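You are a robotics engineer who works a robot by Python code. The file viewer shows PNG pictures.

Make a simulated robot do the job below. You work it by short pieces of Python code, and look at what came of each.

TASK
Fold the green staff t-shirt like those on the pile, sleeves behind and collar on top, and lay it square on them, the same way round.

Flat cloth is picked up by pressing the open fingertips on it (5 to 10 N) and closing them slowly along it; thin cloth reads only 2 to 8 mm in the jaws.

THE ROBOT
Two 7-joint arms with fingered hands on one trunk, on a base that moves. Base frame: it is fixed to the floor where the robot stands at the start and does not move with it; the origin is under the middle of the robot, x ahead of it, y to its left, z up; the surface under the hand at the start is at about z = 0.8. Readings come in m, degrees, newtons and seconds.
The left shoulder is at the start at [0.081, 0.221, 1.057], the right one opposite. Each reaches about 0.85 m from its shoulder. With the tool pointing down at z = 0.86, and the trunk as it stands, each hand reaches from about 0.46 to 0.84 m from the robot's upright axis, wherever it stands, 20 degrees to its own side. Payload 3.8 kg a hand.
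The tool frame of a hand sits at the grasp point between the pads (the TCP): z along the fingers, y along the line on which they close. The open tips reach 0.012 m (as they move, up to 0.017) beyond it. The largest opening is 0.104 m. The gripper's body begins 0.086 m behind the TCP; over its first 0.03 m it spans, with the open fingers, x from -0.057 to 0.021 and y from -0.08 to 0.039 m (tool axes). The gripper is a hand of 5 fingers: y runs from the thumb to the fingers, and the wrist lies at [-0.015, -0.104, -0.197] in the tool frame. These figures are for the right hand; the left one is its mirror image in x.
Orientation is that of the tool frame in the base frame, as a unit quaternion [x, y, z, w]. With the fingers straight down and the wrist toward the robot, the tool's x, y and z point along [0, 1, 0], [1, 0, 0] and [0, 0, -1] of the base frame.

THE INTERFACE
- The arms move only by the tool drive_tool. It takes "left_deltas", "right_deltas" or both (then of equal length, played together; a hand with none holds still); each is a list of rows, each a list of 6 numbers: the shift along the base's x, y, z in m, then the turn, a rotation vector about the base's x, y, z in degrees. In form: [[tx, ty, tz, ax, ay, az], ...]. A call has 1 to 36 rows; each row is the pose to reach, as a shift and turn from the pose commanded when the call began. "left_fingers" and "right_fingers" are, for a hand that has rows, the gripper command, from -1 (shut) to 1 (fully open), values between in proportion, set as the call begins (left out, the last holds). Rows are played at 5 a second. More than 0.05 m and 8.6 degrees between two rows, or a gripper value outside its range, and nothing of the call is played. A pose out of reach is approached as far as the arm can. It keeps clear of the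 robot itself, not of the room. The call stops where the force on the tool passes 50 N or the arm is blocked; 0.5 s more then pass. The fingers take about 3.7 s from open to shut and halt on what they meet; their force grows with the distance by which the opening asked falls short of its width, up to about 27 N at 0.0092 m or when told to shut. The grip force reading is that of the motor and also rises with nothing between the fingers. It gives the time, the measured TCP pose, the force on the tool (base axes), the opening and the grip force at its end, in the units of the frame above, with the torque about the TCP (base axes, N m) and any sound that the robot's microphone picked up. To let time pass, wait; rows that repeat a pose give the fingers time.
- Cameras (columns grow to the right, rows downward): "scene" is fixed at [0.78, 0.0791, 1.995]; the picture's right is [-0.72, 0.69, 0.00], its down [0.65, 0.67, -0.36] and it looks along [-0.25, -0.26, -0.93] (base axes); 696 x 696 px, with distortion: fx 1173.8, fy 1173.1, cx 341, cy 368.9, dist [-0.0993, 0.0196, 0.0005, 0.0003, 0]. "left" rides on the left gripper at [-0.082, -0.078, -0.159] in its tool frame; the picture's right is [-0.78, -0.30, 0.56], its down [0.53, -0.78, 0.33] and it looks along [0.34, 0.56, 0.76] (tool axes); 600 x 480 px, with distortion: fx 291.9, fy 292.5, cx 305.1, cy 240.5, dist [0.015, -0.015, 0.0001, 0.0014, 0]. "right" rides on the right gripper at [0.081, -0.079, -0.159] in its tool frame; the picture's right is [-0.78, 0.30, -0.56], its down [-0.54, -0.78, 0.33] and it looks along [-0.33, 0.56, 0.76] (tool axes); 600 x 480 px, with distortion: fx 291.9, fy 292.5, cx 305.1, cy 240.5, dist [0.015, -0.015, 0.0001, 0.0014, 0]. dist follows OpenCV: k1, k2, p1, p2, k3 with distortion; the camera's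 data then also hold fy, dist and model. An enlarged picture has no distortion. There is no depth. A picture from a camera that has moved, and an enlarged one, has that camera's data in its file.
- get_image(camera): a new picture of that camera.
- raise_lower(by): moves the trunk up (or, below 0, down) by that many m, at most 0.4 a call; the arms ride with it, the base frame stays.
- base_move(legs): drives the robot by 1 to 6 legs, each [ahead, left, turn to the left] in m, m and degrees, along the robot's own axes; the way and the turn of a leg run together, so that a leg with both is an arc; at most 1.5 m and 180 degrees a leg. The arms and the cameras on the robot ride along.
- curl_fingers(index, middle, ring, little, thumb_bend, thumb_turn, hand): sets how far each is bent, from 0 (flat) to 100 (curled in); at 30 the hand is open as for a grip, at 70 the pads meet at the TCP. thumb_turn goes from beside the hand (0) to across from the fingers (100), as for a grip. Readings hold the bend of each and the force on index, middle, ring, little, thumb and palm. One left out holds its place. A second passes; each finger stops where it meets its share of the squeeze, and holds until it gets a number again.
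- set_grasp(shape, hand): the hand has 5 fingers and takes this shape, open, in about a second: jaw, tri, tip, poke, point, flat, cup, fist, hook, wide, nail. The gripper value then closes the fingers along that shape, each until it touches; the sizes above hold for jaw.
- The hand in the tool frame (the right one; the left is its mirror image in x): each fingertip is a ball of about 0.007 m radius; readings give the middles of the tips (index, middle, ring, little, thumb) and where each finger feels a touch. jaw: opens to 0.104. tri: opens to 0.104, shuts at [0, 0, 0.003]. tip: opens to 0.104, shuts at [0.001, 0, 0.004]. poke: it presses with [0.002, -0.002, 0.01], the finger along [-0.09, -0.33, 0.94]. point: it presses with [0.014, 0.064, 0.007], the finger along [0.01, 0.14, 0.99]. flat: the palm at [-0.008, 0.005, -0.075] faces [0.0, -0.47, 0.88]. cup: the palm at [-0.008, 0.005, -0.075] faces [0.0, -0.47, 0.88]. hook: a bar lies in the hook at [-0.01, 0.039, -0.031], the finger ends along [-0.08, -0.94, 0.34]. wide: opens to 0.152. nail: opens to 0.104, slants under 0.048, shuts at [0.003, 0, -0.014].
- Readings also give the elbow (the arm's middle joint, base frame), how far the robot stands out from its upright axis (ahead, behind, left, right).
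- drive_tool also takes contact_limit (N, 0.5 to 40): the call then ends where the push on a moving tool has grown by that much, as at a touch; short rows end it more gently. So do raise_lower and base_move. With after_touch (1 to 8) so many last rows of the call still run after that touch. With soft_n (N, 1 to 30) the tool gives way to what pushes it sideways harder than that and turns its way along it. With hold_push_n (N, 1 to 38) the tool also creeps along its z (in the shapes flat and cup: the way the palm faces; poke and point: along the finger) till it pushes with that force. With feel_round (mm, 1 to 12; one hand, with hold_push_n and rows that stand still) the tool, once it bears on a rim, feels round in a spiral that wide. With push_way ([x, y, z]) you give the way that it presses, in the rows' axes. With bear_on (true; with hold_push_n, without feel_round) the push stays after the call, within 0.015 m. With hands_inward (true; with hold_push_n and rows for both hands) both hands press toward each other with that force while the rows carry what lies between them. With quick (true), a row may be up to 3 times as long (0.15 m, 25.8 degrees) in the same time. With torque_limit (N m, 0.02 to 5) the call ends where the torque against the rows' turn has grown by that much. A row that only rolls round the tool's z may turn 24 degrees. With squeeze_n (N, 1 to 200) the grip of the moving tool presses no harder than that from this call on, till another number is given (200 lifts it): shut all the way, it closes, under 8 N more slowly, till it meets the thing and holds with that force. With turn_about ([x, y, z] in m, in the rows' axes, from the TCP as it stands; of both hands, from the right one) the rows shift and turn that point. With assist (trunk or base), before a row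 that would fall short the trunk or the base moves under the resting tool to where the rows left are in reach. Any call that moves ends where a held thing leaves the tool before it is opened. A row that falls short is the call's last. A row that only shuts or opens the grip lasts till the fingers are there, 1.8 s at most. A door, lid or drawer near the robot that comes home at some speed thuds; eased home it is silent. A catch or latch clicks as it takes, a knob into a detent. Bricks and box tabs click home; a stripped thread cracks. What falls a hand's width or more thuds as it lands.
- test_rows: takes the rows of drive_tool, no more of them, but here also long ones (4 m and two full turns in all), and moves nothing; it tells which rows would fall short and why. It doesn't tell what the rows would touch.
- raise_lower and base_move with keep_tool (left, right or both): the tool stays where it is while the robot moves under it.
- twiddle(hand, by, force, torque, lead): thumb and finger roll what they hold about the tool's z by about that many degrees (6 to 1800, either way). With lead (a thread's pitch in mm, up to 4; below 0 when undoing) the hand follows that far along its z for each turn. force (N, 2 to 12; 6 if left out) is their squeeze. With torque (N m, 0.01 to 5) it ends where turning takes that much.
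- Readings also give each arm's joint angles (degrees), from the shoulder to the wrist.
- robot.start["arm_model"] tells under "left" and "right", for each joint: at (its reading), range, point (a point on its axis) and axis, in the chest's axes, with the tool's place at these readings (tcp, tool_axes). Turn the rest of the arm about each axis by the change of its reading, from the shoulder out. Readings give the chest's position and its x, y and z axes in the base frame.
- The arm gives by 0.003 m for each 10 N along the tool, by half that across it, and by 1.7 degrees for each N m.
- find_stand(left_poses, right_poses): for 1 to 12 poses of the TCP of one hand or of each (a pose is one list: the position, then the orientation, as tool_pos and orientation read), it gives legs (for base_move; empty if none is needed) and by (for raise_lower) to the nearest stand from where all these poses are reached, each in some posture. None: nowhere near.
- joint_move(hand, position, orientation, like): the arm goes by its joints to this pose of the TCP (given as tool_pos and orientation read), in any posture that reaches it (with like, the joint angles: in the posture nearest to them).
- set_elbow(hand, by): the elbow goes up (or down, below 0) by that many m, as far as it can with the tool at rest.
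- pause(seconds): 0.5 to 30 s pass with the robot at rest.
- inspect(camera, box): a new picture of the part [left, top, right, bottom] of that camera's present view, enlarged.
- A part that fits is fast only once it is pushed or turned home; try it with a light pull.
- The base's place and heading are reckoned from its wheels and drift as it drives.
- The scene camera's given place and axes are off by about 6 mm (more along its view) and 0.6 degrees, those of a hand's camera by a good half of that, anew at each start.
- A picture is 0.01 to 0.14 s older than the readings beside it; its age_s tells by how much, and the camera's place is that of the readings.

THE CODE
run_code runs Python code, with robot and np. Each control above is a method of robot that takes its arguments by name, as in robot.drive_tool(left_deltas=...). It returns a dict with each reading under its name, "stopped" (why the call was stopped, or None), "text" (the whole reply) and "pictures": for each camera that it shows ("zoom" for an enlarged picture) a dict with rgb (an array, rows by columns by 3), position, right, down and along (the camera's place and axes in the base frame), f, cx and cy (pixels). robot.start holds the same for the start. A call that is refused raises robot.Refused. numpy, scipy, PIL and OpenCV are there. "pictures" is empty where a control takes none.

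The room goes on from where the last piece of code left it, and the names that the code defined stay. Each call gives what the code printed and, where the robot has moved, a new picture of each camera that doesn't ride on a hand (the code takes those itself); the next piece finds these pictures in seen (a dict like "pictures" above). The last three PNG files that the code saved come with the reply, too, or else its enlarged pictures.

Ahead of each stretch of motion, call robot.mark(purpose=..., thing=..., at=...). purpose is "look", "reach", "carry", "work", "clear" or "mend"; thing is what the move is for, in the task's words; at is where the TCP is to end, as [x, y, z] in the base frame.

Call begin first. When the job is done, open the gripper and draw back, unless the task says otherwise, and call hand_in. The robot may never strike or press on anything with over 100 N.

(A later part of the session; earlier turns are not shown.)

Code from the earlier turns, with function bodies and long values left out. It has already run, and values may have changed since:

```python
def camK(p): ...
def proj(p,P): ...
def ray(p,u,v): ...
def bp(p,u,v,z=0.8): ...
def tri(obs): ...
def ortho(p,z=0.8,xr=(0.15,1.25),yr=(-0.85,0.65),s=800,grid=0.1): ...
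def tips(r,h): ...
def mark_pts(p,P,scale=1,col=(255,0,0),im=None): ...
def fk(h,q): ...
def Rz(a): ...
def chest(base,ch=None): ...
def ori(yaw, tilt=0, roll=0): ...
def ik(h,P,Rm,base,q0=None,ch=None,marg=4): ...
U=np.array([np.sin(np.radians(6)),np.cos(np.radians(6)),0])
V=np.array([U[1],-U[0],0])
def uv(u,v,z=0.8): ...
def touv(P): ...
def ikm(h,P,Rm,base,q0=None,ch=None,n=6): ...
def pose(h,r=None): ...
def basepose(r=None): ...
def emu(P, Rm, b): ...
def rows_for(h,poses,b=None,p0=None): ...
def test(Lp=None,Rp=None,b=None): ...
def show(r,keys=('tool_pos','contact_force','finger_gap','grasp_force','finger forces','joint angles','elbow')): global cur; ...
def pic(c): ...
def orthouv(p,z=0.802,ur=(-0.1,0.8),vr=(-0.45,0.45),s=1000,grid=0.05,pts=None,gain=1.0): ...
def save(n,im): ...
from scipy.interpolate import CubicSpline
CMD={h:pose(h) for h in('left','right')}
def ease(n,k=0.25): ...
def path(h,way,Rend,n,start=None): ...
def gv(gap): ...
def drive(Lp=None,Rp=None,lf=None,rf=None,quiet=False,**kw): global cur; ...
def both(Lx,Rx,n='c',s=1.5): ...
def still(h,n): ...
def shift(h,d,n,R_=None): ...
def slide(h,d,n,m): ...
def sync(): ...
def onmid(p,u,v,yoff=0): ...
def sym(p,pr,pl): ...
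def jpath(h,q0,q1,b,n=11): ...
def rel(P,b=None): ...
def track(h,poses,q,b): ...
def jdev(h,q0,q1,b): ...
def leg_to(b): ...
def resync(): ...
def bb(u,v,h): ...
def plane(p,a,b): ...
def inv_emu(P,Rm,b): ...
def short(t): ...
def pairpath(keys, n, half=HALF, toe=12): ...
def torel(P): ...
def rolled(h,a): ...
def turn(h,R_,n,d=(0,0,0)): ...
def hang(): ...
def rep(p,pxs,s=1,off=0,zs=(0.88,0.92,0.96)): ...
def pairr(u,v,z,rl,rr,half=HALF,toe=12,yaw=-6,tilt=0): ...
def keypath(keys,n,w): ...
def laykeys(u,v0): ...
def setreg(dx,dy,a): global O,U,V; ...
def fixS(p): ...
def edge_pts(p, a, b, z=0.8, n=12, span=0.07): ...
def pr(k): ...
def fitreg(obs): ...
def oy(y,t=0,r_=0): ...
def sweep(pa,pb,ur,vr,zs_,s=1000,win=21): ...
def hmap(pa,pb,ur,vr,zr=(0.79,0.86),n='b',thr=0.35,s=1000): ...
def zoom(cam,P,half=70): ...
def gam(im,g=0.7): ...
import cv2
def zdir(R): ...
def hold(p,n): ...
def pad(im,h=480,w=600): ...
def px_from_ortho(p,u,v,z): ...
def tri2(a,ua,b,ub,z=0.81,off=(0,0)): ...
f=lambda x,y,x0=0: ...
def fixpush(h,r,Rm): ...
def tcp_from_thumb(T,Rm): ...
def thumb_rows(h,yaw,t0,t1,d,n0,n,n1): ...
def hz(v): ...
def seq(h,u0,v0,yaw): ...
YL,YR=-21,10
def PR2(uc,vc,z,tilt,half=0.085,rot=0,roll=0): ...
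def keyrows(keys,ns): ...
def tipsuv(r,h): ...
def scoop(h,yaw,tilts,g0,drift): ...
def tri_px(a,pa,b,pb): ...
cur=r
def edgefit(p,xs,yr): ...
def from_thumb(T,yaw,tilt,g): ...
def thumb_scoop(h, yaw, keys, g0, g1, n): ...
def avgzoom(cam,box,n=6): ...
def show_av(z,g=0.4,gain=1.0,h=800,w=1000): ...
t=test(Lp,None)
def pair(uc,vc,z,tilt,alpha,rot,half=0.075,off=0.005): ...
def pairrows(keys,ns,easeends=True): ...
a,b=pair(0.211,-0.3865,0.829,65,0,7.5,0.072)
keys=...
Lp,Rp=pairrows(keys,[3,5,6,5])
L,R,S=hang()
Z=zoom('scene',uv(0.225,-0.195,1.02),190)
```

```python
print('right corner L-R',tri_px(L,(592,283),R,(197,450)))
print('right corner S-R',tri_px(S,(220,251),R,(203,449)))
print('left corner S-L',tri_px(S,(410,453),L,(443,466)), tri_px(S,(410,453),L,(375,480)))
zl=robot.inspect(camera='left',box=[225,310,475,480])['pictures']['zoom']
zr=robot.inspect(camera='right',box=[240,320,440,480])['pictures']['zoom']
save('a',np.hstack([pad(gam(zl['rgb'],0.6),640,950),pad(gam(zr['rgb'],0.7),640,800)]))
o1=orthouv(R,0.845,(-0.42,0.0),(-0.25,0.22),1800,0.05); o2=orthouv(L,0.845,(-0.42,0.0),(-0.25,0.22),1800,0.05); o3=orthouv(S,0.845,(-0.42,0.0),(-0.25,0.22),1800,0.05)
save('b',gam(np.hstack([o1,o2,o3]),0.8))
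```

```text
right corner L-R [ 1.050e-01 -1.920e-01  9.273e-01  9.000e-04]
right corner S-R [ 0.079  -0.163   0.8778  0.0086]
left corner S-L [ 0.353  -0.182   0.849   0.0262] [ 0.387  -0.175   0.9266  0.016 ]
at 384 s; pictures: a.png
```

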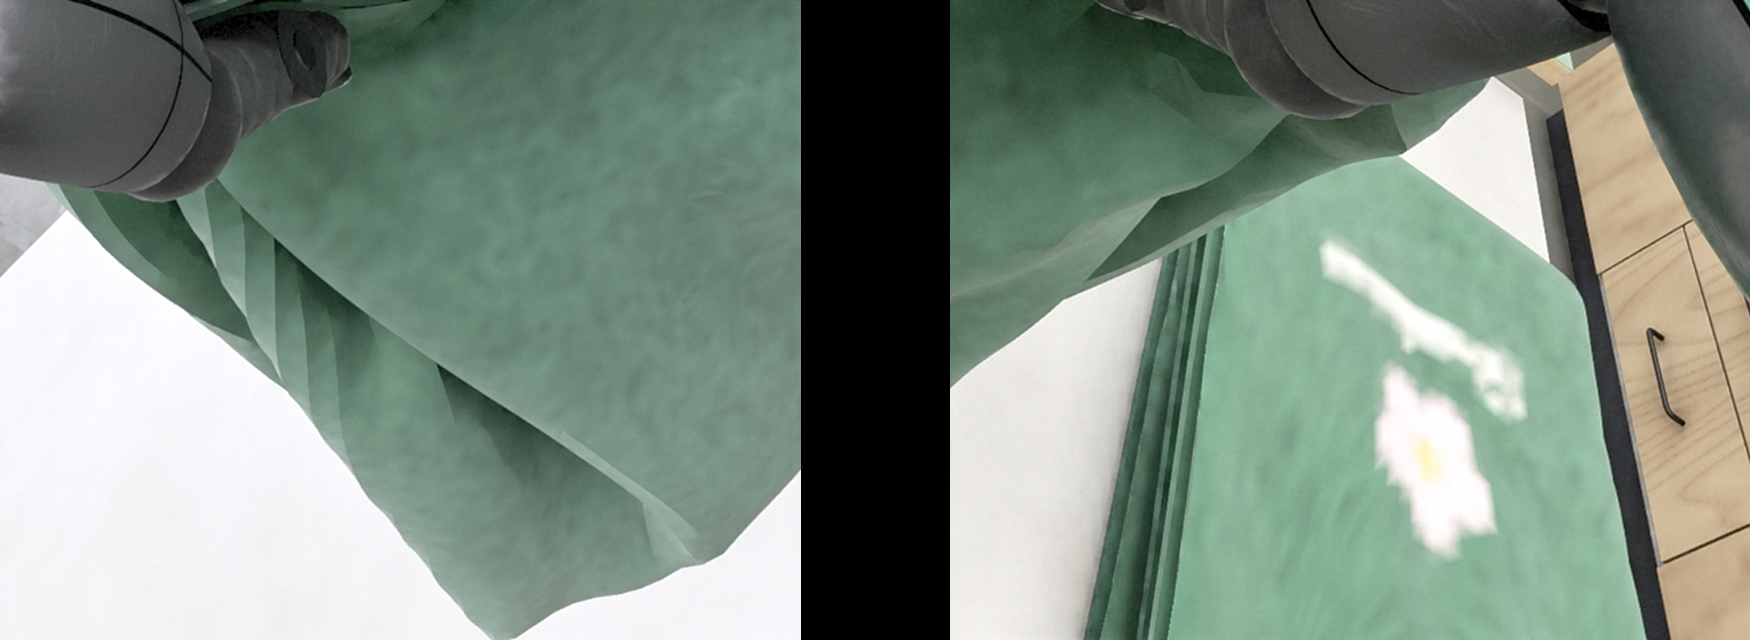

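```python
ob=gam(np.hstack([o1,o2,o3]),0.8); print(ob.shape); save('pile',cv2.resize(ob,None,fx=0.85,fy=0.85,interpolation=cv2.INTER_AREA))
```

```text
(846, 2268, 3)
at 384 s; pictures: pile.png
```

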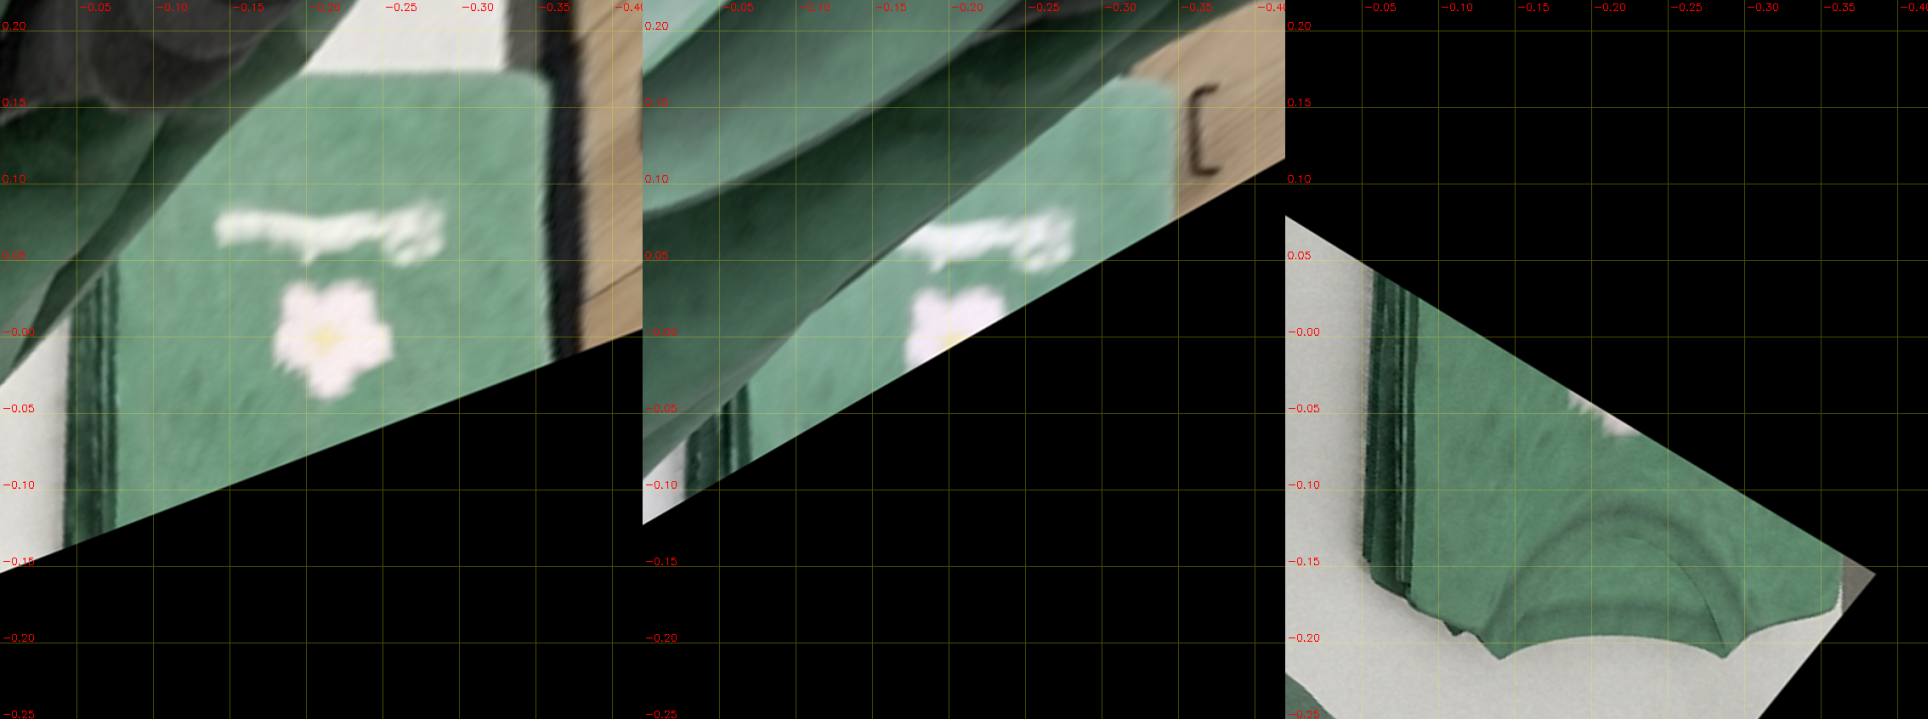

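```python
R_before=R; L_before=L
print(cur['trunk travel left (down, up)'])
robot.mark(purpose='carry',thing='folded green staff t-shirt',at=[float(x) for x in uv(-0.135,0.01,1.185)])
r=robot.raise_lower(by=0.04); cur=r; resync(); print(r['stopped'],r['chest position'],pose('left')[0],pose('right')[0],r['left_grasp_force'],r['right_grasp_force'])
if not r['stopped']:
    b_=bb(-0.215,-0.68,-5.2); lg=leg_to(b_); print(lg)
    r=robot.base_move(legs=[lg]); cur=r; resync(); show(r); print(touv(np.array([*basepose()[:2],0])))
L,R,S=hang()
```

```text
[-0.148, 0.309]
None [-0.1804, -0.2205, 1.113] [ 0.4869 -0.1898  1.184 ] [ 0.4746 -0.3388  1.1924] 26.8 26.9
[0.20278221194670545, -0.42506400511002784, -0.6000000000000005]
t 388.7 stopped None base [-0.037, -0.662, -5.3] chest [-0.0141, -0.6624, 1.1129]
left {'tool_pos': [0.6536, -0.6345, 1.1854], 'contact_force': [-0.1, -0.7, -0.8], 'finger_gap': 0.0, 'grasp_force': 27.1, 'finger forces': [0.1, 0.0, 0.1, 0.0, 0.1, 0.1], 'joint angles': [93.2, 26.3, -41.4, 83.2, 50.3, -71.5, 18.6], 'elbow': [0.324, -0.357, 1.0919]}
   uv [-0.129  0.012]
right {'tool_pos': [0.6401, -0.7839, 1.1945], 'contact_force': [0.1, 0.4, -0.7], 'finger_gap': 0.0, 'grasp_force': 27.3, 'finger forces': [0.1, 0.0, 0.1, 0.0, 0.0, 0.1], 'joint angles': [93.6, 16.4, -40.3, 82.8, 30.2, -82.4, 31.4], 'elbow': [0.284, -0.9751, 1.0921]}
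   uv [-0.279  0.011]
[-0.216 -0.674]
at 389 s; pictures: scene, c.png
```

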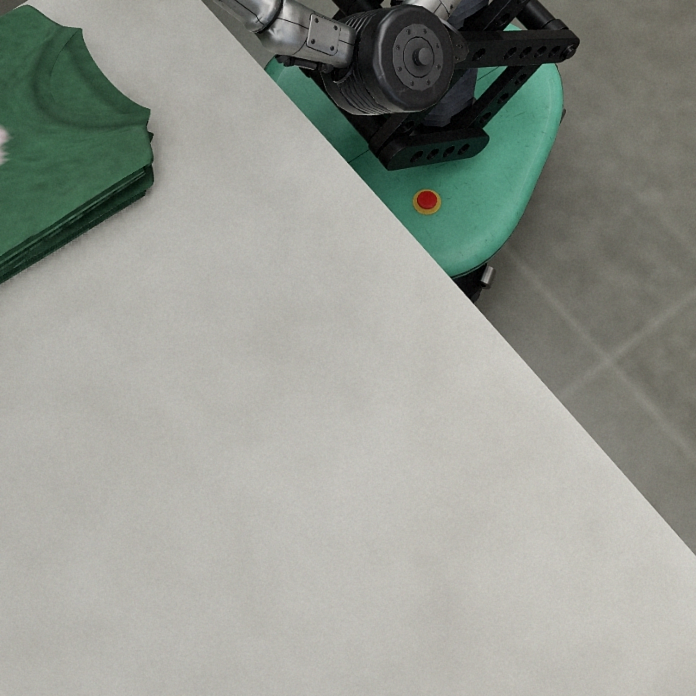

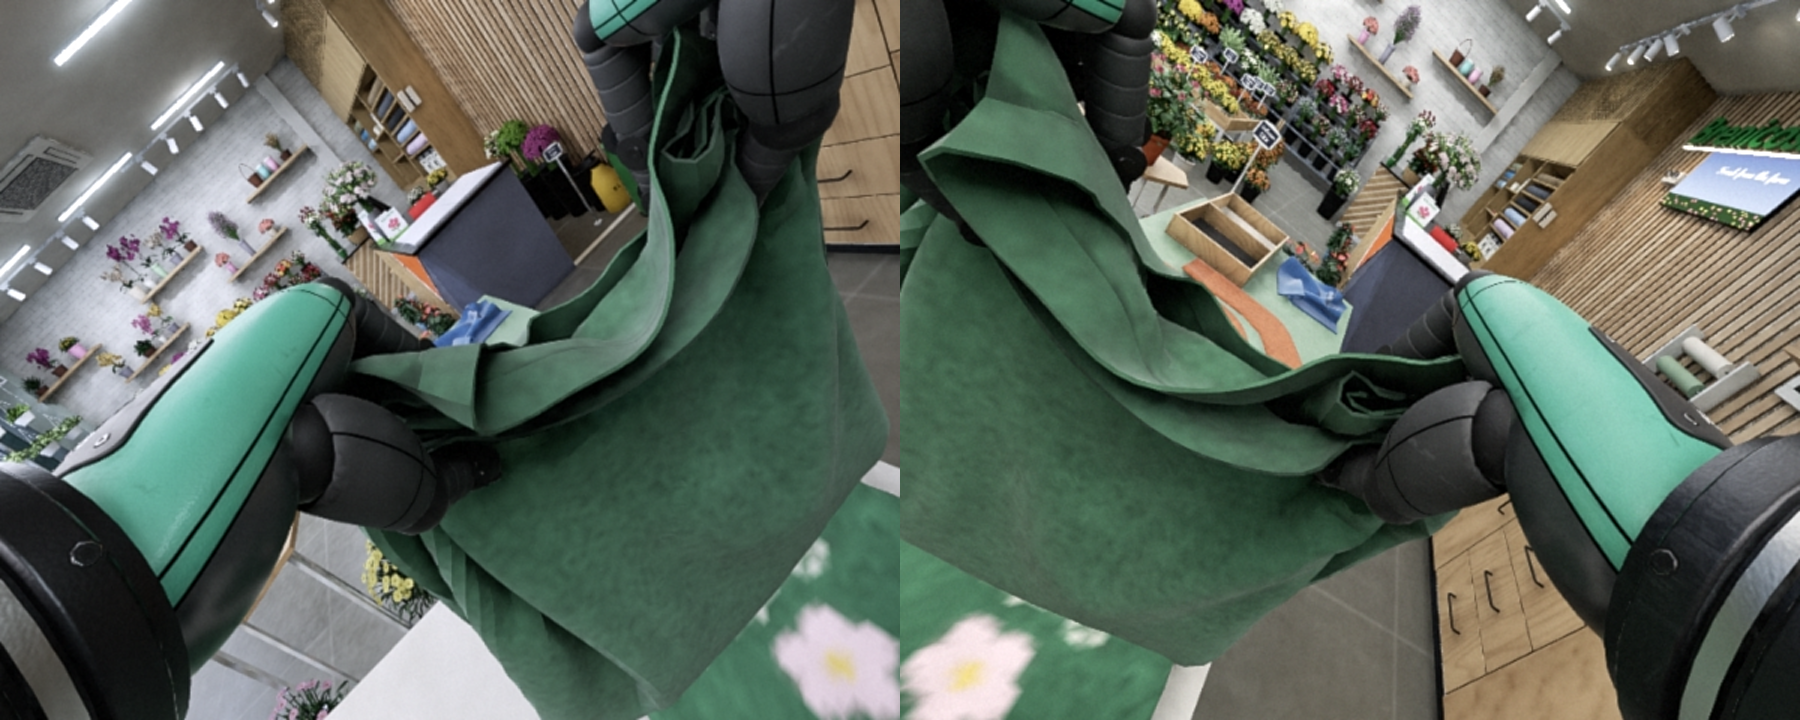

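```python
def yellow(p,P,rad=25):
    c=proj(p,P)[0]; im=p['rgb'].astype(float); H,W=im.shape[:2]
    yy,xx=np.mgrid[:H,:W]; m=((xx-c[0])**2+(yy-c[1])**2<rad**2)&(im[...,0]>150)
    w=np.clip(im[...,1]-im[...,2]-12,0,None)*m
    return (float((w*xx).sum()/w.sum()),float((w*yy).sum()/w.sum()))
F0=uv(-0.21,-0.012,0.855)
yl,yr,yb=yellow(L,F0),yellow(R,F0),yellow(R_before,F0); print(yl,yr,yb)
print('L-R',tri_px(L,yl,R,yr)); print('L-Rb',tri_px(L,yl,R_before,yb)); print('R-Rb',tri_px(R,yr,R_before,yb))
for z in (0.845,0.855,0.865): print(z,[np.round(touv(bp(p,*y,z)),4) for p,y in((L,yl),(R,yr),(R_before,yb))])
o1=orthouv(L,0.855,(-0.45,0.0),(-0.12,0.25),2000,0.05); o2=orthouv(R,0.855,(-0.45,0.0),(-0.12,0.25),2000,0.05)
save('pile',gam(np.hstack([o1,o2]),0.8))
print('table right edge',touv(bp(R,(1210-900)/1.5,668/1.5,0.8)),touv(bp(R,(1193-900)/1.5,716/1.5,0.8)),touv(bp(L,882/1.5,460/1.5,0.8)))
print('table far edge',touv(bp(L,420/1.5,620/1.5,0.8)),touv(bp(L,335/1.5,713/1.5,0.8)))
```

```text
(559.4491794600318, 443.1222869242986) (44.012102749876505, 450.2010538448872) (363.22592592592594, 434.08641975308643)
L-R [-0.201   0.009   0.8077  0.0103]
L-Rb [-1.940e-01 -1.700e-02  8.716e-01  8.000e-04]
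R-Rb [-0.204  -0.005   0.8614  0.0049]
0.845 [array([-0.197, -0.009]), array([-0.202,  0.003]), array([-0.221,  0.006])]
0.855 [array([-0.196, -0.012]), array([-0.203, -0.001]), array([-0.211, -0.002])]
0.865 [array([-0.195, -0.015]), array([-0.203, -0.004]), array([-0.201, -0.011])]
table right edge [-0.388  0.106] [-0.389  0.063] [-0.379  0.083]
table far edge [0.151 0.359] [0.329 0.347]
at 389 s; pictures: pile.png
```

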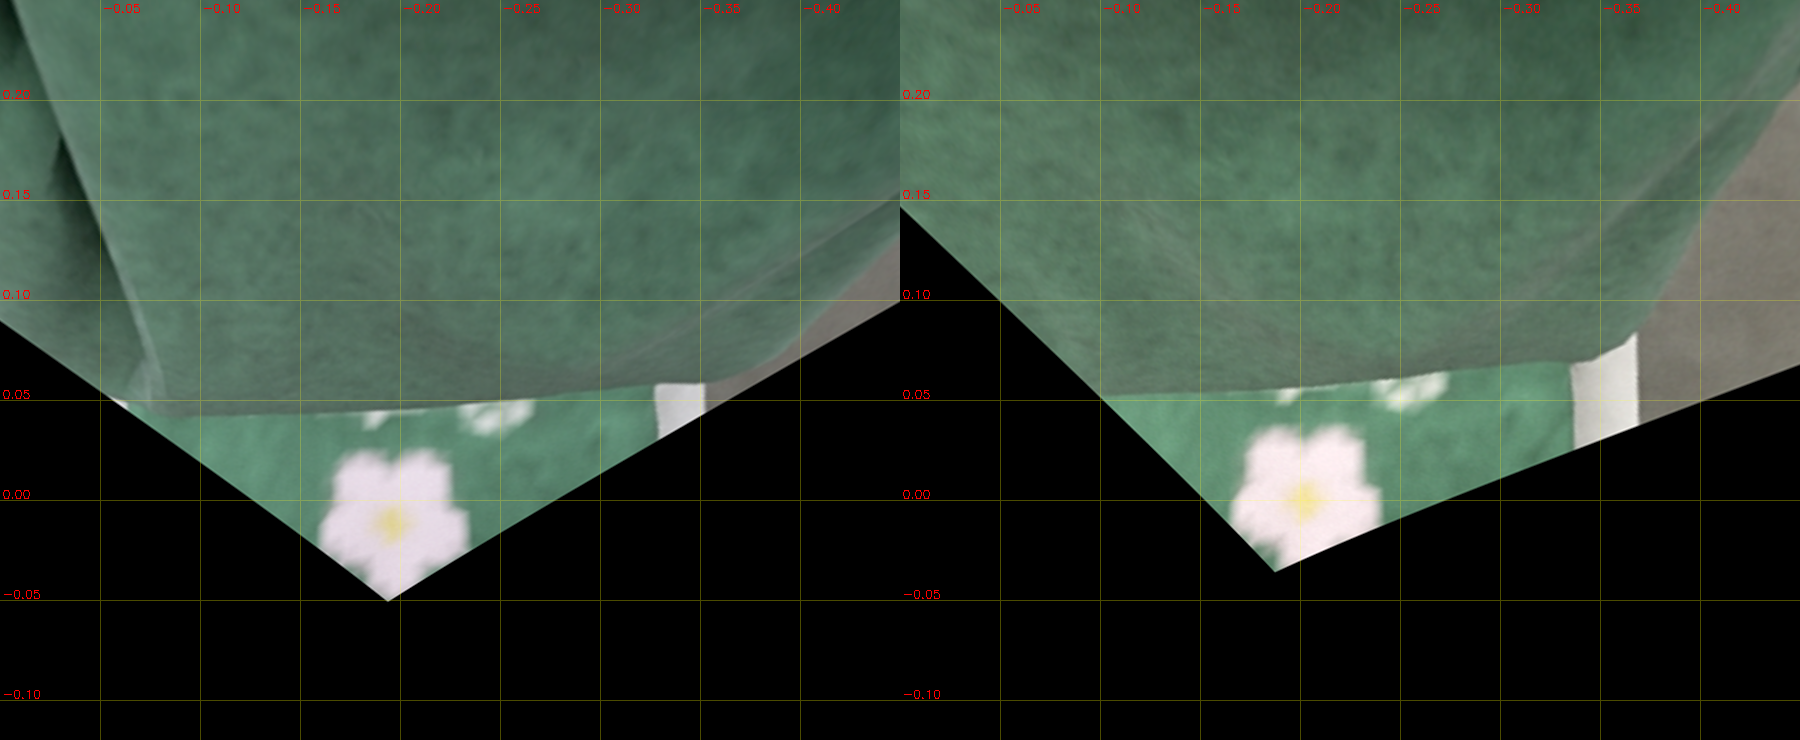

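```python
cl,cr=CMD['left'][0],CMD['right'][0]; c=touv((cl+cr)/2); print(c,(cl+cr)[2]/2)
UC=-0.203
keys=[(c[0],c[1],1.19,28,90,-0.7,0.075,0.005),(UC,0.095,1.175,28,90,-0.8,0.075,0.005),(UC,0.143,1.135,29,90,-1,0.075,0.005)]
Lp,Rp=pairrows(keys,[6,5])
t=test(Lp,Rp); print(t)
if t.startswith('every'):
    robot.mark(purpose='carry',thing='folded green staff t-shirt onto the pile',at=[float(x) for x in uv(UC+0.075,-0.093,0.885)])
    r=drive(Lp,Rp)
    L,R,S=hang()
    o1=orthouv(L,0.857,(-0.45,0.05),(-0.0,0.35),1800,0.05); o2=orthouv(R,0.857,(-0.45,0.05),(-0.0,0.35),1800,0.05)
    save('pile',gam(np.hstack([o1,o2]),0.7))
```

```text
[-0.204  0.012] 1.18995
every row is in reach
t 392.6 stopped None base [-0.037, -0.662, -5.3] chest [-0.0141, -0.6618, 1.1132]
left {'tool_pos': [0.7853, -0.6448, 1.1297], 'contact_force': [0.0, -0.3, -0.5], 'finger_gap': 0.0, 'grasp_force': 27.3, 'finger forces': [0.0, 0.0, 0.1, 0.0, 0.1, 0.1], 'joint angles': [101.4, 7.5, -40.8, 33.8, 54.9, -50.2, -8.7], 'elbow': [0.3359, -0.4519, 1.1311]}
   uv [-0.127  0.144]
right {'tool_pos': [0.7699, -0.7948, 1.1398], 'contact_force': [0.1, 0.1, -0.7], 'finger_gap': 0.0, 'grasp_force': 27.3, 'finger forces': [0.1, 0.1, 0.0, 0.1, 0.1, 0.0], 'joint angles': [100.3, 2.7, -41.9, 40.1, 27.8, -55.3, 20.7], 'elbow': [0.297, -0.9049, 1.1251]}
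   uv [-0.278  0.142]
  NOTE ["left joints allow a turn about the tool's z of: [10.0, -60.0]", "right joints allow a turn about the tool's z of: [30.0, -30.0]"]
at 393 s; pictures: scene, c.png, pile.png
```

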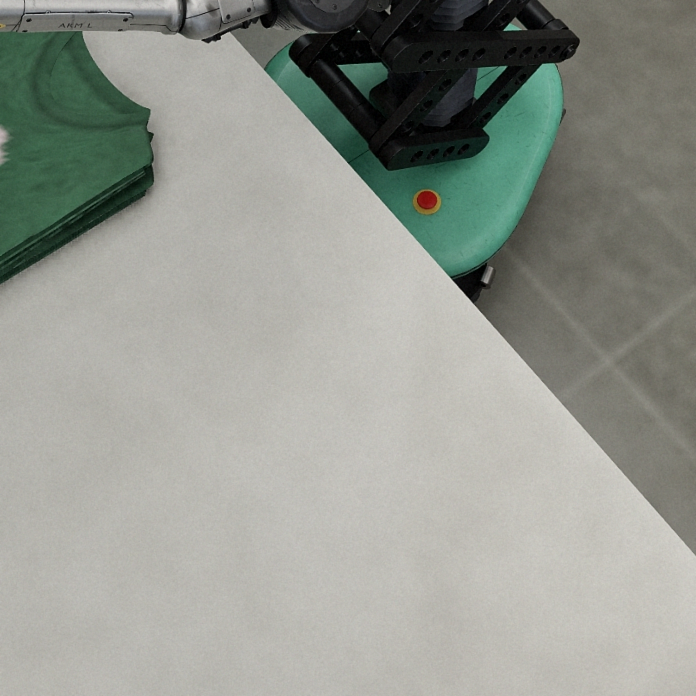

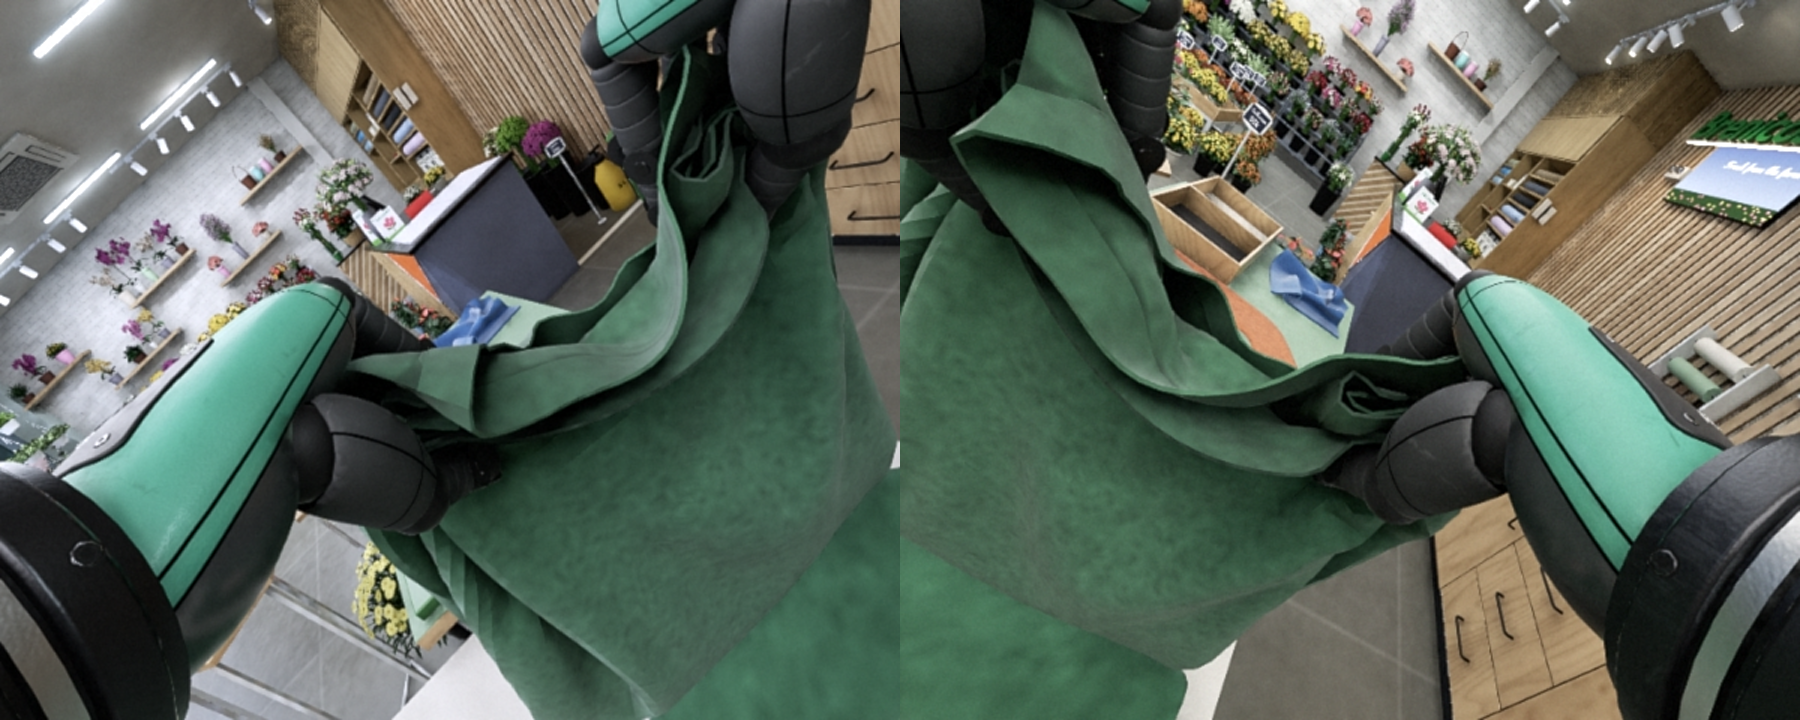

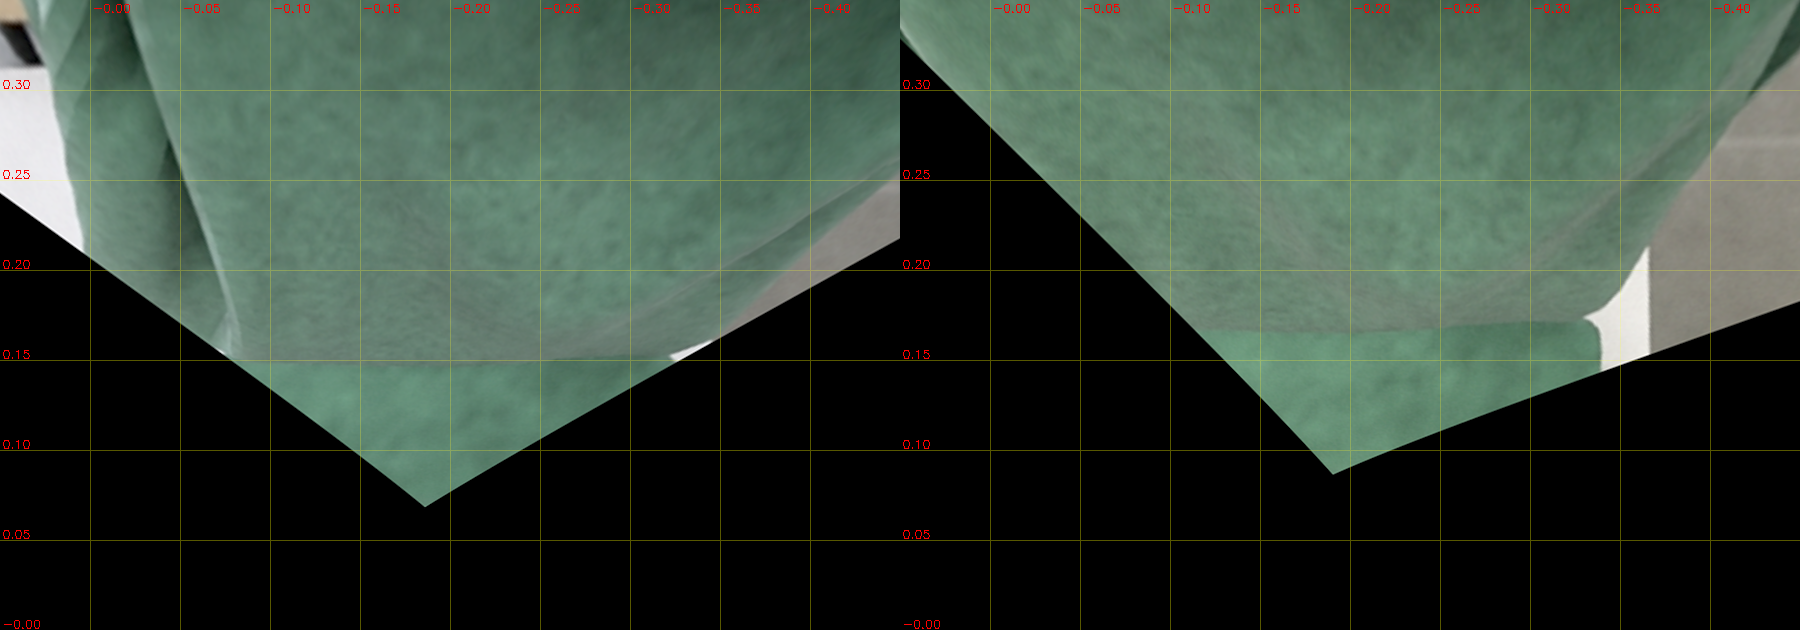

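```python
UC=-0.205
keys=[(-0.203,0.143,1.135,29,90,-1,0.075,0.005),(UC,0.146,1.104,30,90,-1,0.075,0.005),(UC,0.120,1.068,32,85,-1,0.075,0.005),(UC,0.062,1.014,36,62,-1,0.075,0.005),(UC,0.0,0.962,40,35,-1,0.075,0.005)]
Lp,Rp=pairrows(keys,[3,3,5,5])
t=test(Lp,Rp); print(t)
if t.startswith('every'):
    r=drive(Lp,Rp)
    L,R,S=hang()
    o1=orthouv(L,0.857,(-0.45,0.05),(-0.15,0.25),1800,0.05); o2=orthouv(R,0.857,(-0.45,0.05),(-0.15,0.25),1800,0.05)
    save('pile',gam(np.hstack([o1,o2]),0.7))
```

```text
every row is in reach
t 396.3 stopped None base [-0.037, -0.662, -5.3] chest [-0.0143, -0.6617, 1.1132]
left {'tool_pos': [0.6464, -0.6351, 0.9594], 'contact_force': [0.1, -0.5, 0.0], 'finger_gap': 0.0, 'grasp_force': 26.7, 'finger forces': [0.0, 0.0, 0.0, 0.0, 0.1, 0.0], 'joint angles': [53.2, 34.3, -38.7, 101.5, 24.8, -39.9, 27.5], 'elbow': [0.2429, -0.3131, 0.935]}
   uv [-0.13   0.005]
right {'tool_pos': [0.6225, -0.7828, 0.9652], 'contact_force': [0.4, 0.5, -0.3], 'finger_gap': 0.0, 'grasp_force': 27.1, 'finger forces': [0.1, 0.0, 0.0, 0.1, 0.0, 0.0], 'joint angles': [56.4, 28.6, -46.5, 105.7, -0.7, -58.7, 50.9], 'elbow': [0.1979, -1.024, 0.9329]}
   uv [-0.279 -0.006]
  NOTE ["left joints allow a turn about the tool's z of: [30.0, -190.0]", "right joints allow a turn about the tool's z of: [140.0, -220.0]"]
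at 397 s; pictures: scene, c.png, pile.png
```

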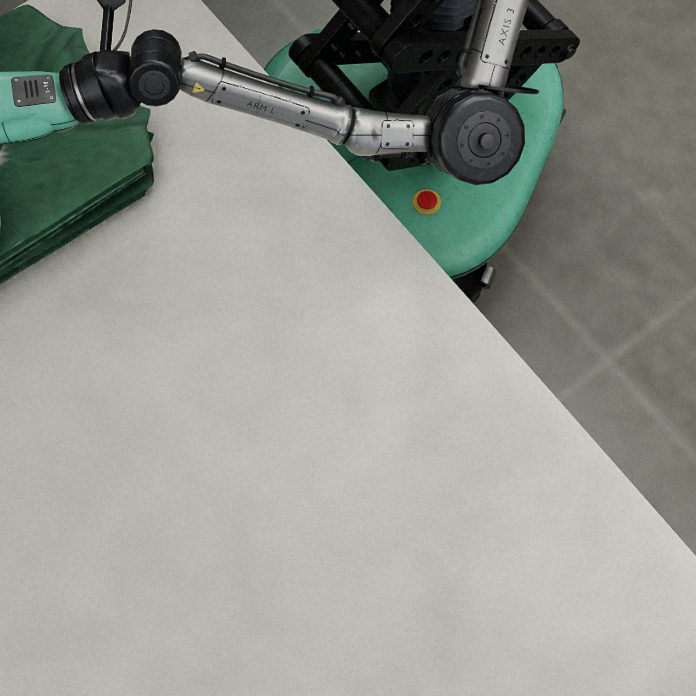

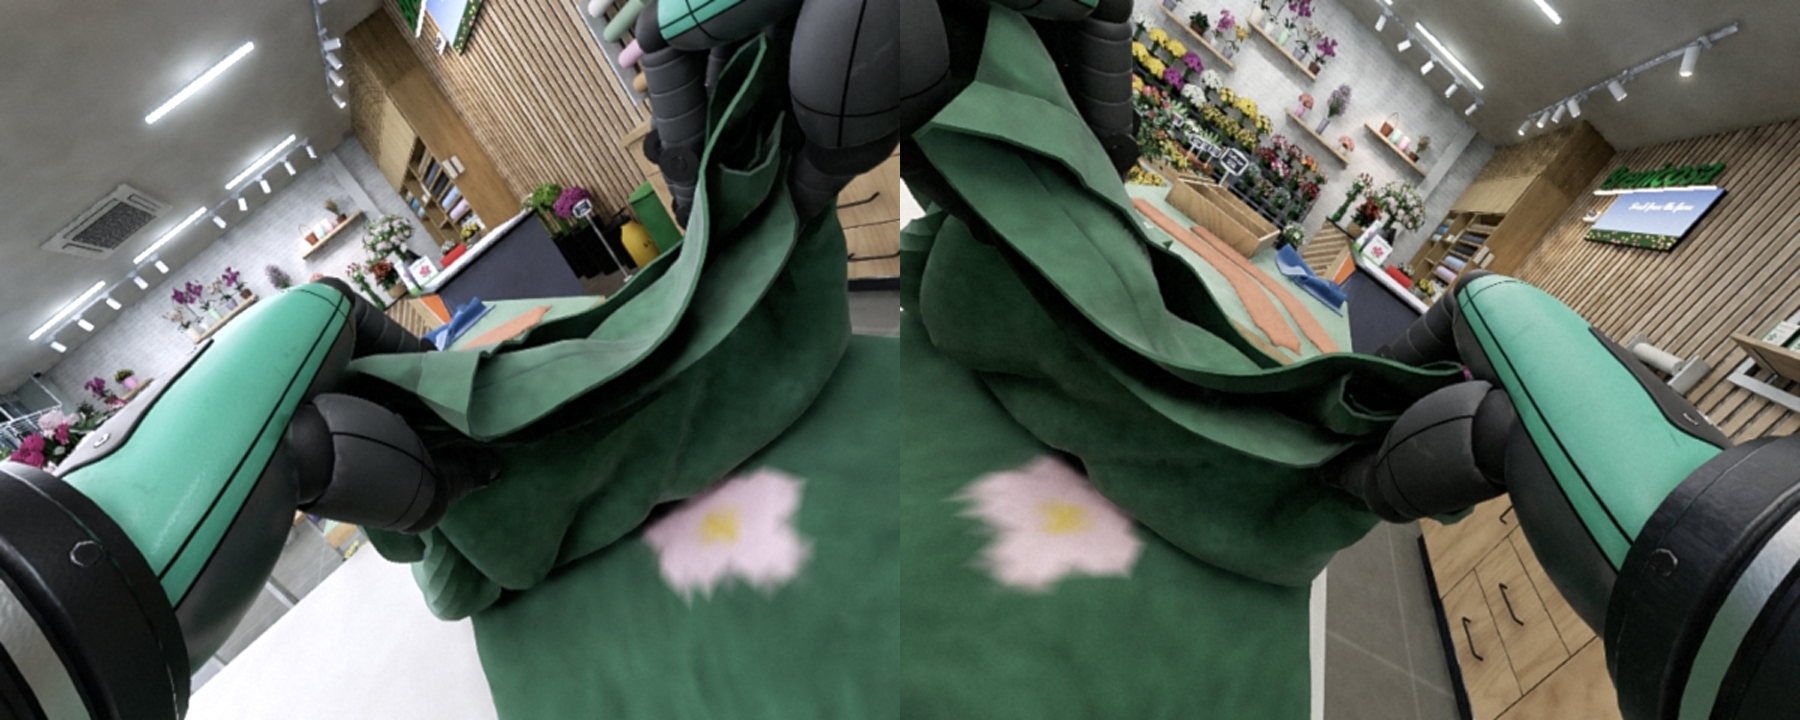

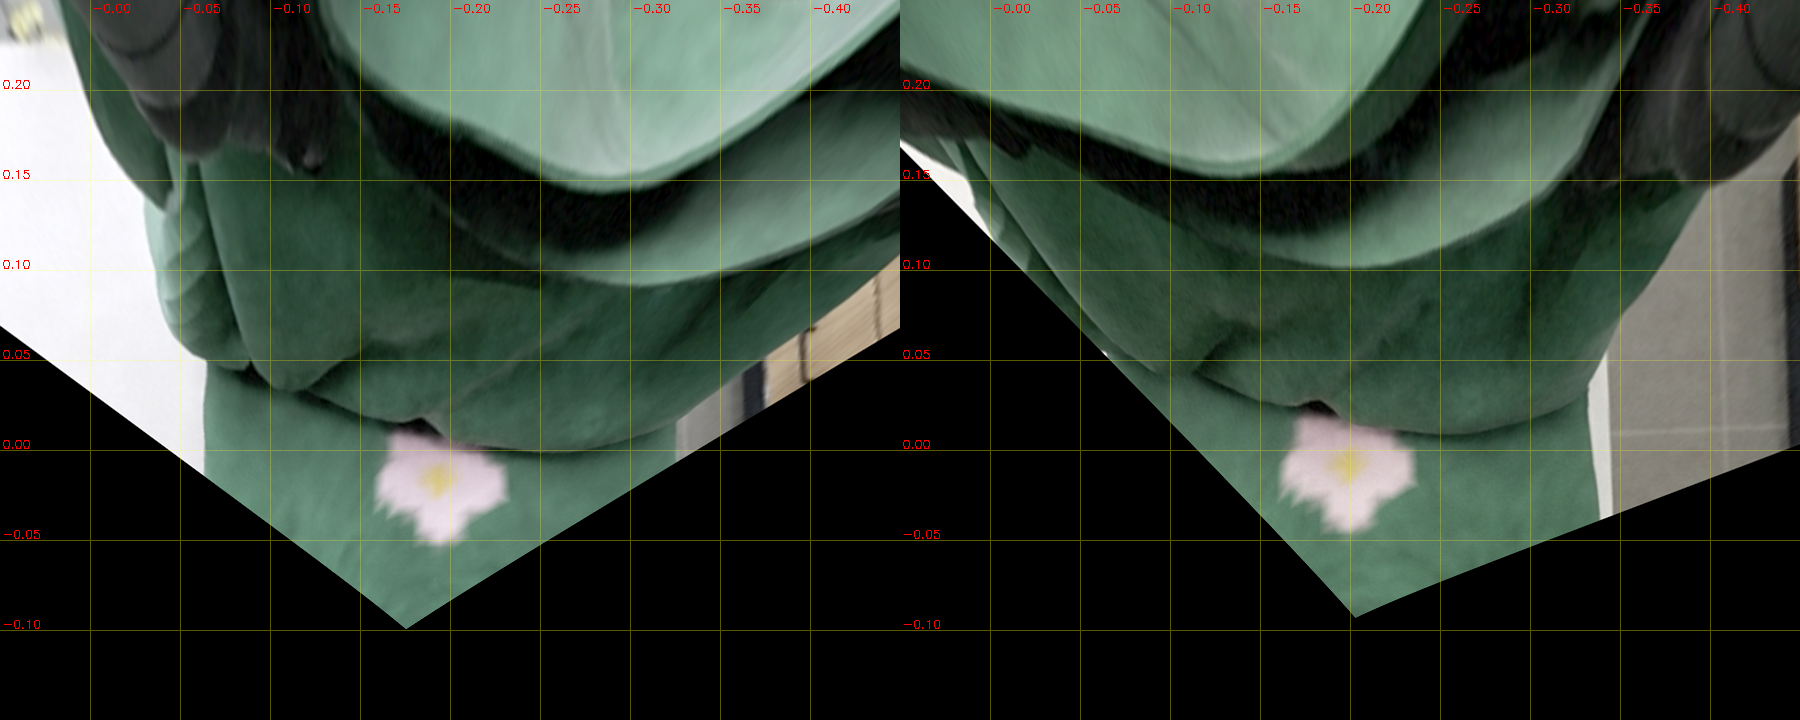

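```python
keys=[(UC,0.0,0.962,40,35,-1,0.075,0.005),(UC,-0.052,0.917,45,15,-1,0.075,0.005),(UC,-0.090,0.882,50,0,-1,0.075,0.004)]
Lp,Rp=pairrows(keys,[4,4])
t=test(Lp,Rp); print(t)
if t.startswith('every'):
    r=drive(Lp,Rp)
    L,R,S=hang()
    o1=orthouv(L,0.85,(-0.45,0.05),(-0.22,0.2),1500,0.05); o2=orthouv(R,0.85,(-0.45,0.05),(-0.22,0.2),1500,0.05)
    Z=robot.inspect(camera='scene',box=[0,0,300,300])['pictures']['zoom']; Z=fixS(Z)
    save('pile',gam(np.hstack([o1,o2]),0.7)); save('a',gam(Z['rgb'],0.7))
```

```text
every row is in reach
t 402.5 stopped None base [-0.0369, -0.662, -5.3] chest [-0.0146, -0.6617, 1.1134]
left {'tool_pos': [0.5564, -0.6271, 0.8828], 'contact_force': [1.2, -0.6, 2.7], 'finger_gap': 0.0, 'grasp_force': 26.6, 'finger forces': [0.1, 0.0, 0.0, 0.0, 0.0, 0.0], 'joint angles': [20.7, 33.6, -27.9, 116.6, -3.4, -24.0, 37.3], 'elbow': [0.1259, -0.301, 0.8629]}
   uv [-0.13  -0.086]
right {'tool_pos': [0.5325, -0.7753, 0.8843], 'contact_force': [2.3, 0.7, 3.4], 'finger_gap': 0.0, 'grasp_force': 27.1, 'finger forces': [0.0, 0.1, 0.1, 0.0, 0.0, 0.0], 'joint angles': [32.3, 35.4, -49.1, 119.2, -35.4, -51.6, 71.0], 'elbow': [0.1011, -1.046, 0.88]}
   uv [-0.279 -0.096]
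  NOTE ["left joints allow a turn about the tool's z of: [300.0, -40.0]", "right joints allow a turn about the tool's z of: [90.0, -100.0]"]
at 404 s; pictures: scene, c.png, pile.png, a.png
```

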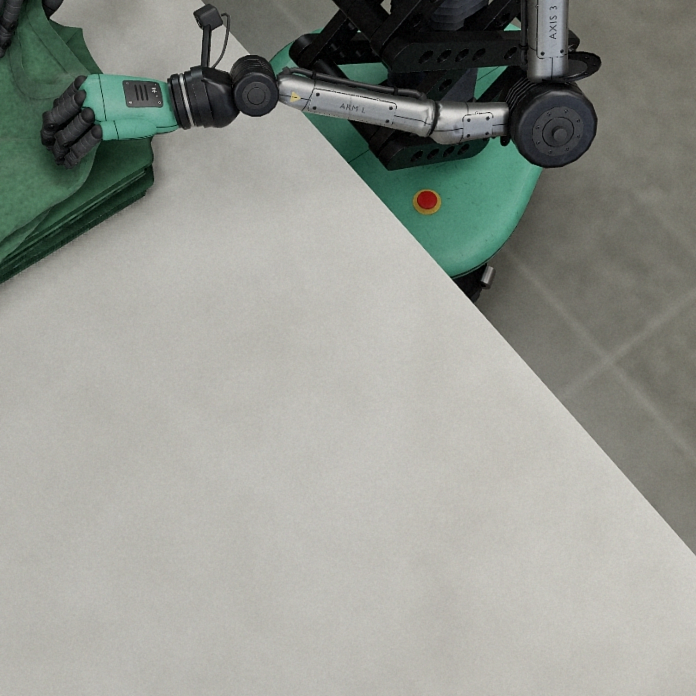

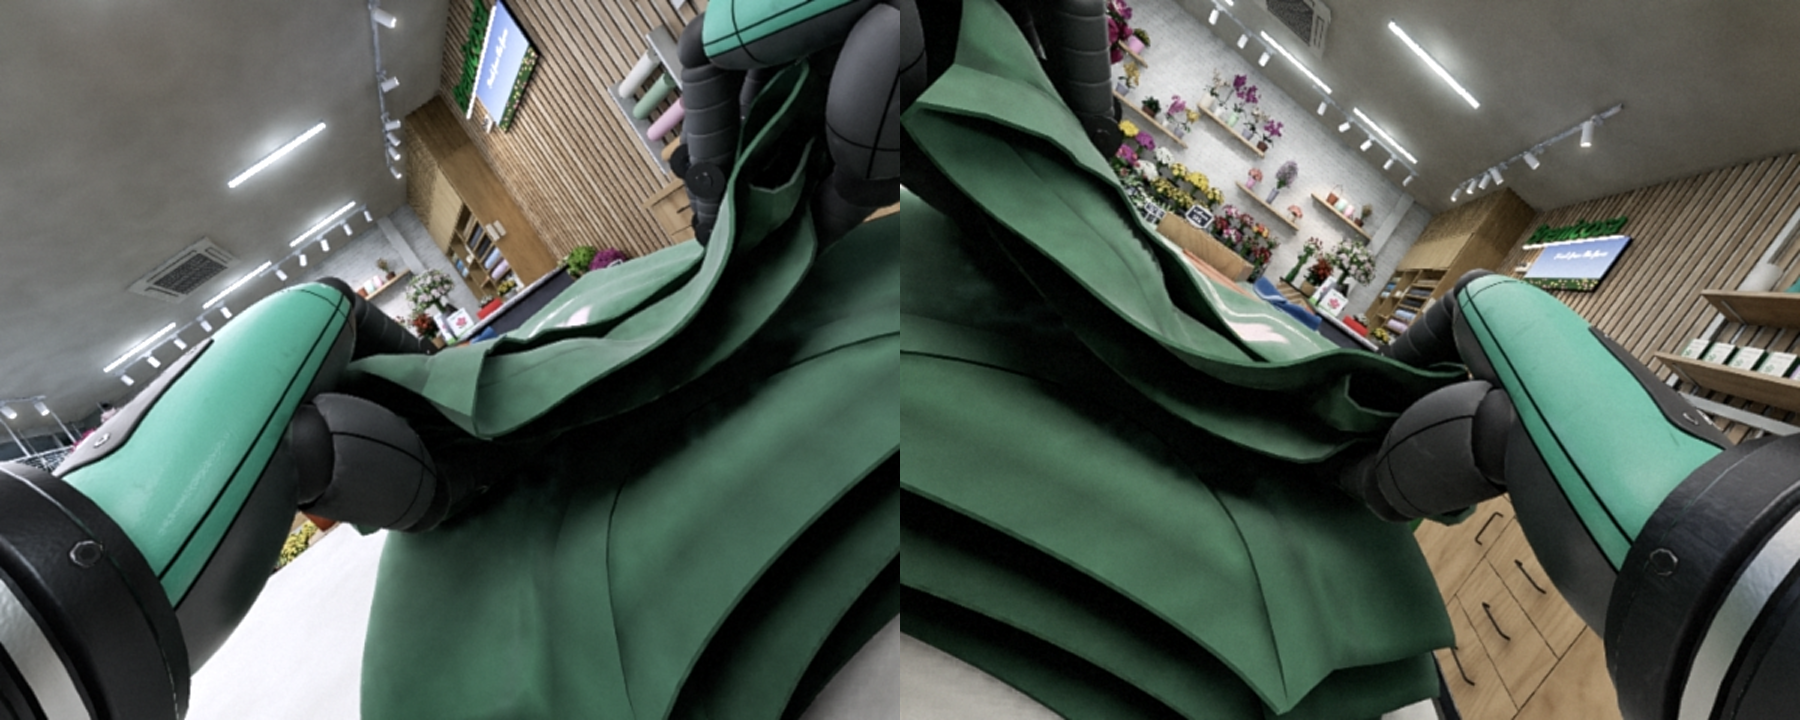

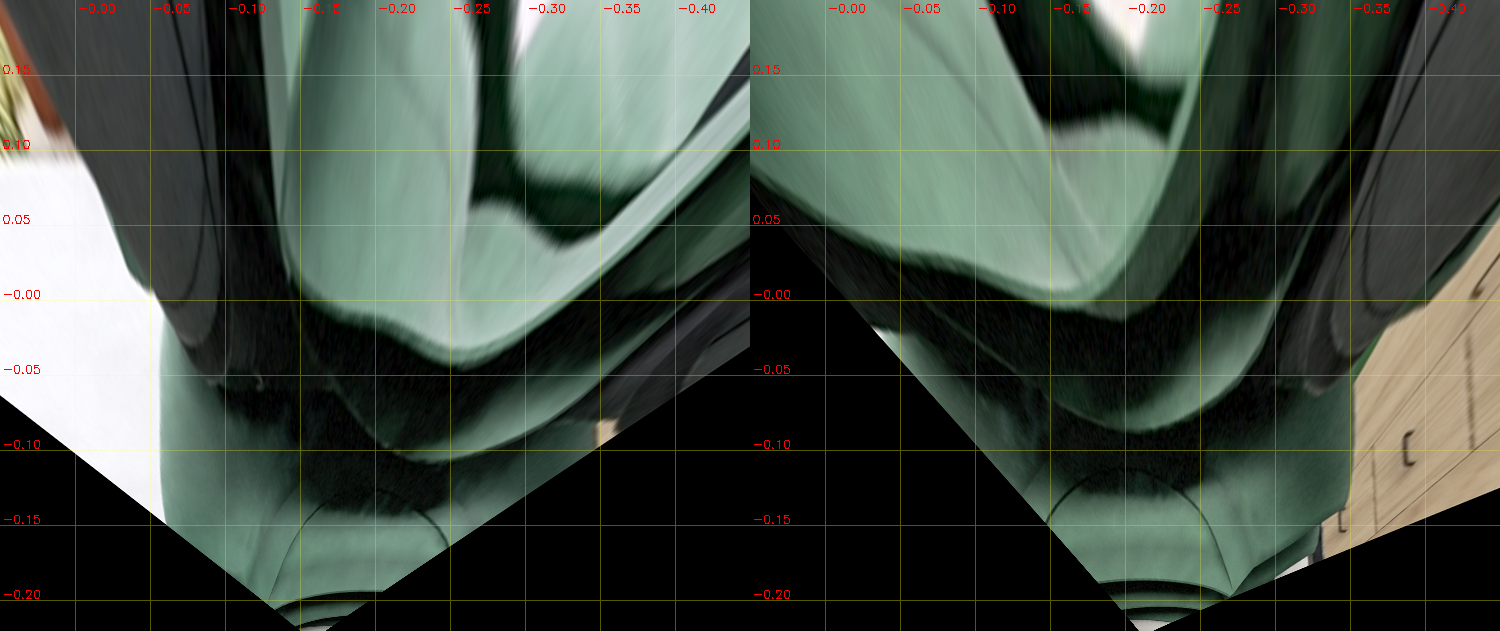

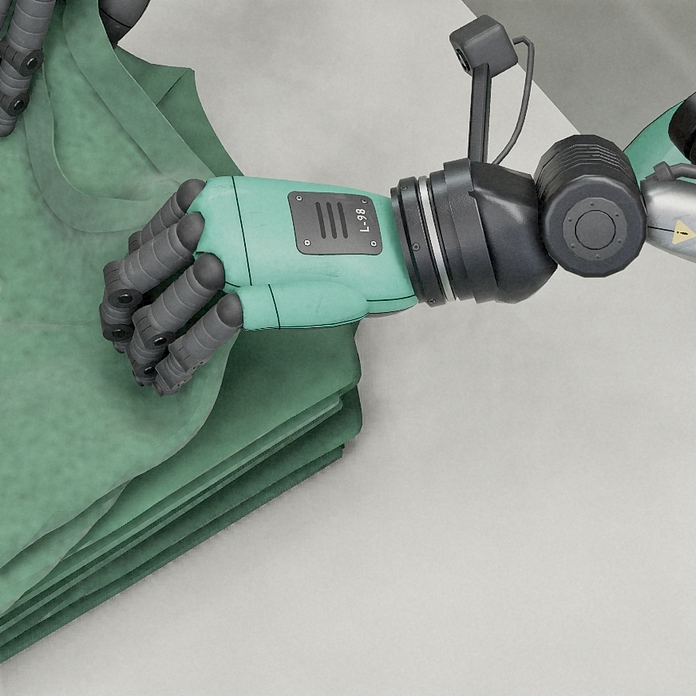

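```python
S0=robot.start['pictures']['scene']; S0=fixS(S0)
o1=orthouv(S0,0.85,(-0.38,-0.02),(-0.26,0.06),2400,0.02); o2=orthouv(Z,0.85,(-0.38,-0.02),(-0.26,0.06),2400,0.02)
o3=orthouv(Z,0.88,(-0.38,-0.02),(-0.26,0.06),2400,0.02,pts=list(tips(cur,'left')[:4])+list(tips(cur,'right')[:4]))
save('pile',gam(np.hstack([o1,o3]),0.75)); save('a',gam(o2,0.75))
print(tipsuv(cur,'left'),tipsuv(cur,'right'))
```

```text
[(np.float64(-0.14), np.float64(-0.079), np.float64(0.8865)), (np.float64(-0.123), np.float64(-0.075), np.float64(0.8855)), (np.float64(-0.105), np.float64(-0.073), np.float64(0.8831)), (np.float64(-0.088), np.float64(-0.077), np.float64(0.8926)), (np.float64(-0.132), np.float64(-0.092), np.float64(0.8713))] [(np.float64(-0.272), np.float64(-0.091), np.float64(0.8838)), (np.float64(-0.285), np.float64(-0.089), np.float64(0.8842)), (np.float64(-0.307), np.float64(-0.09), np.float64(0.8851)), (np.float64(-0.323), np.float64(-0.099), np.float64(0.8931)), (np.float64(-0.278), np.float64(-0.103), np.float64(0.8702))]
at 404 s; pictures: pile.png, a.png
```

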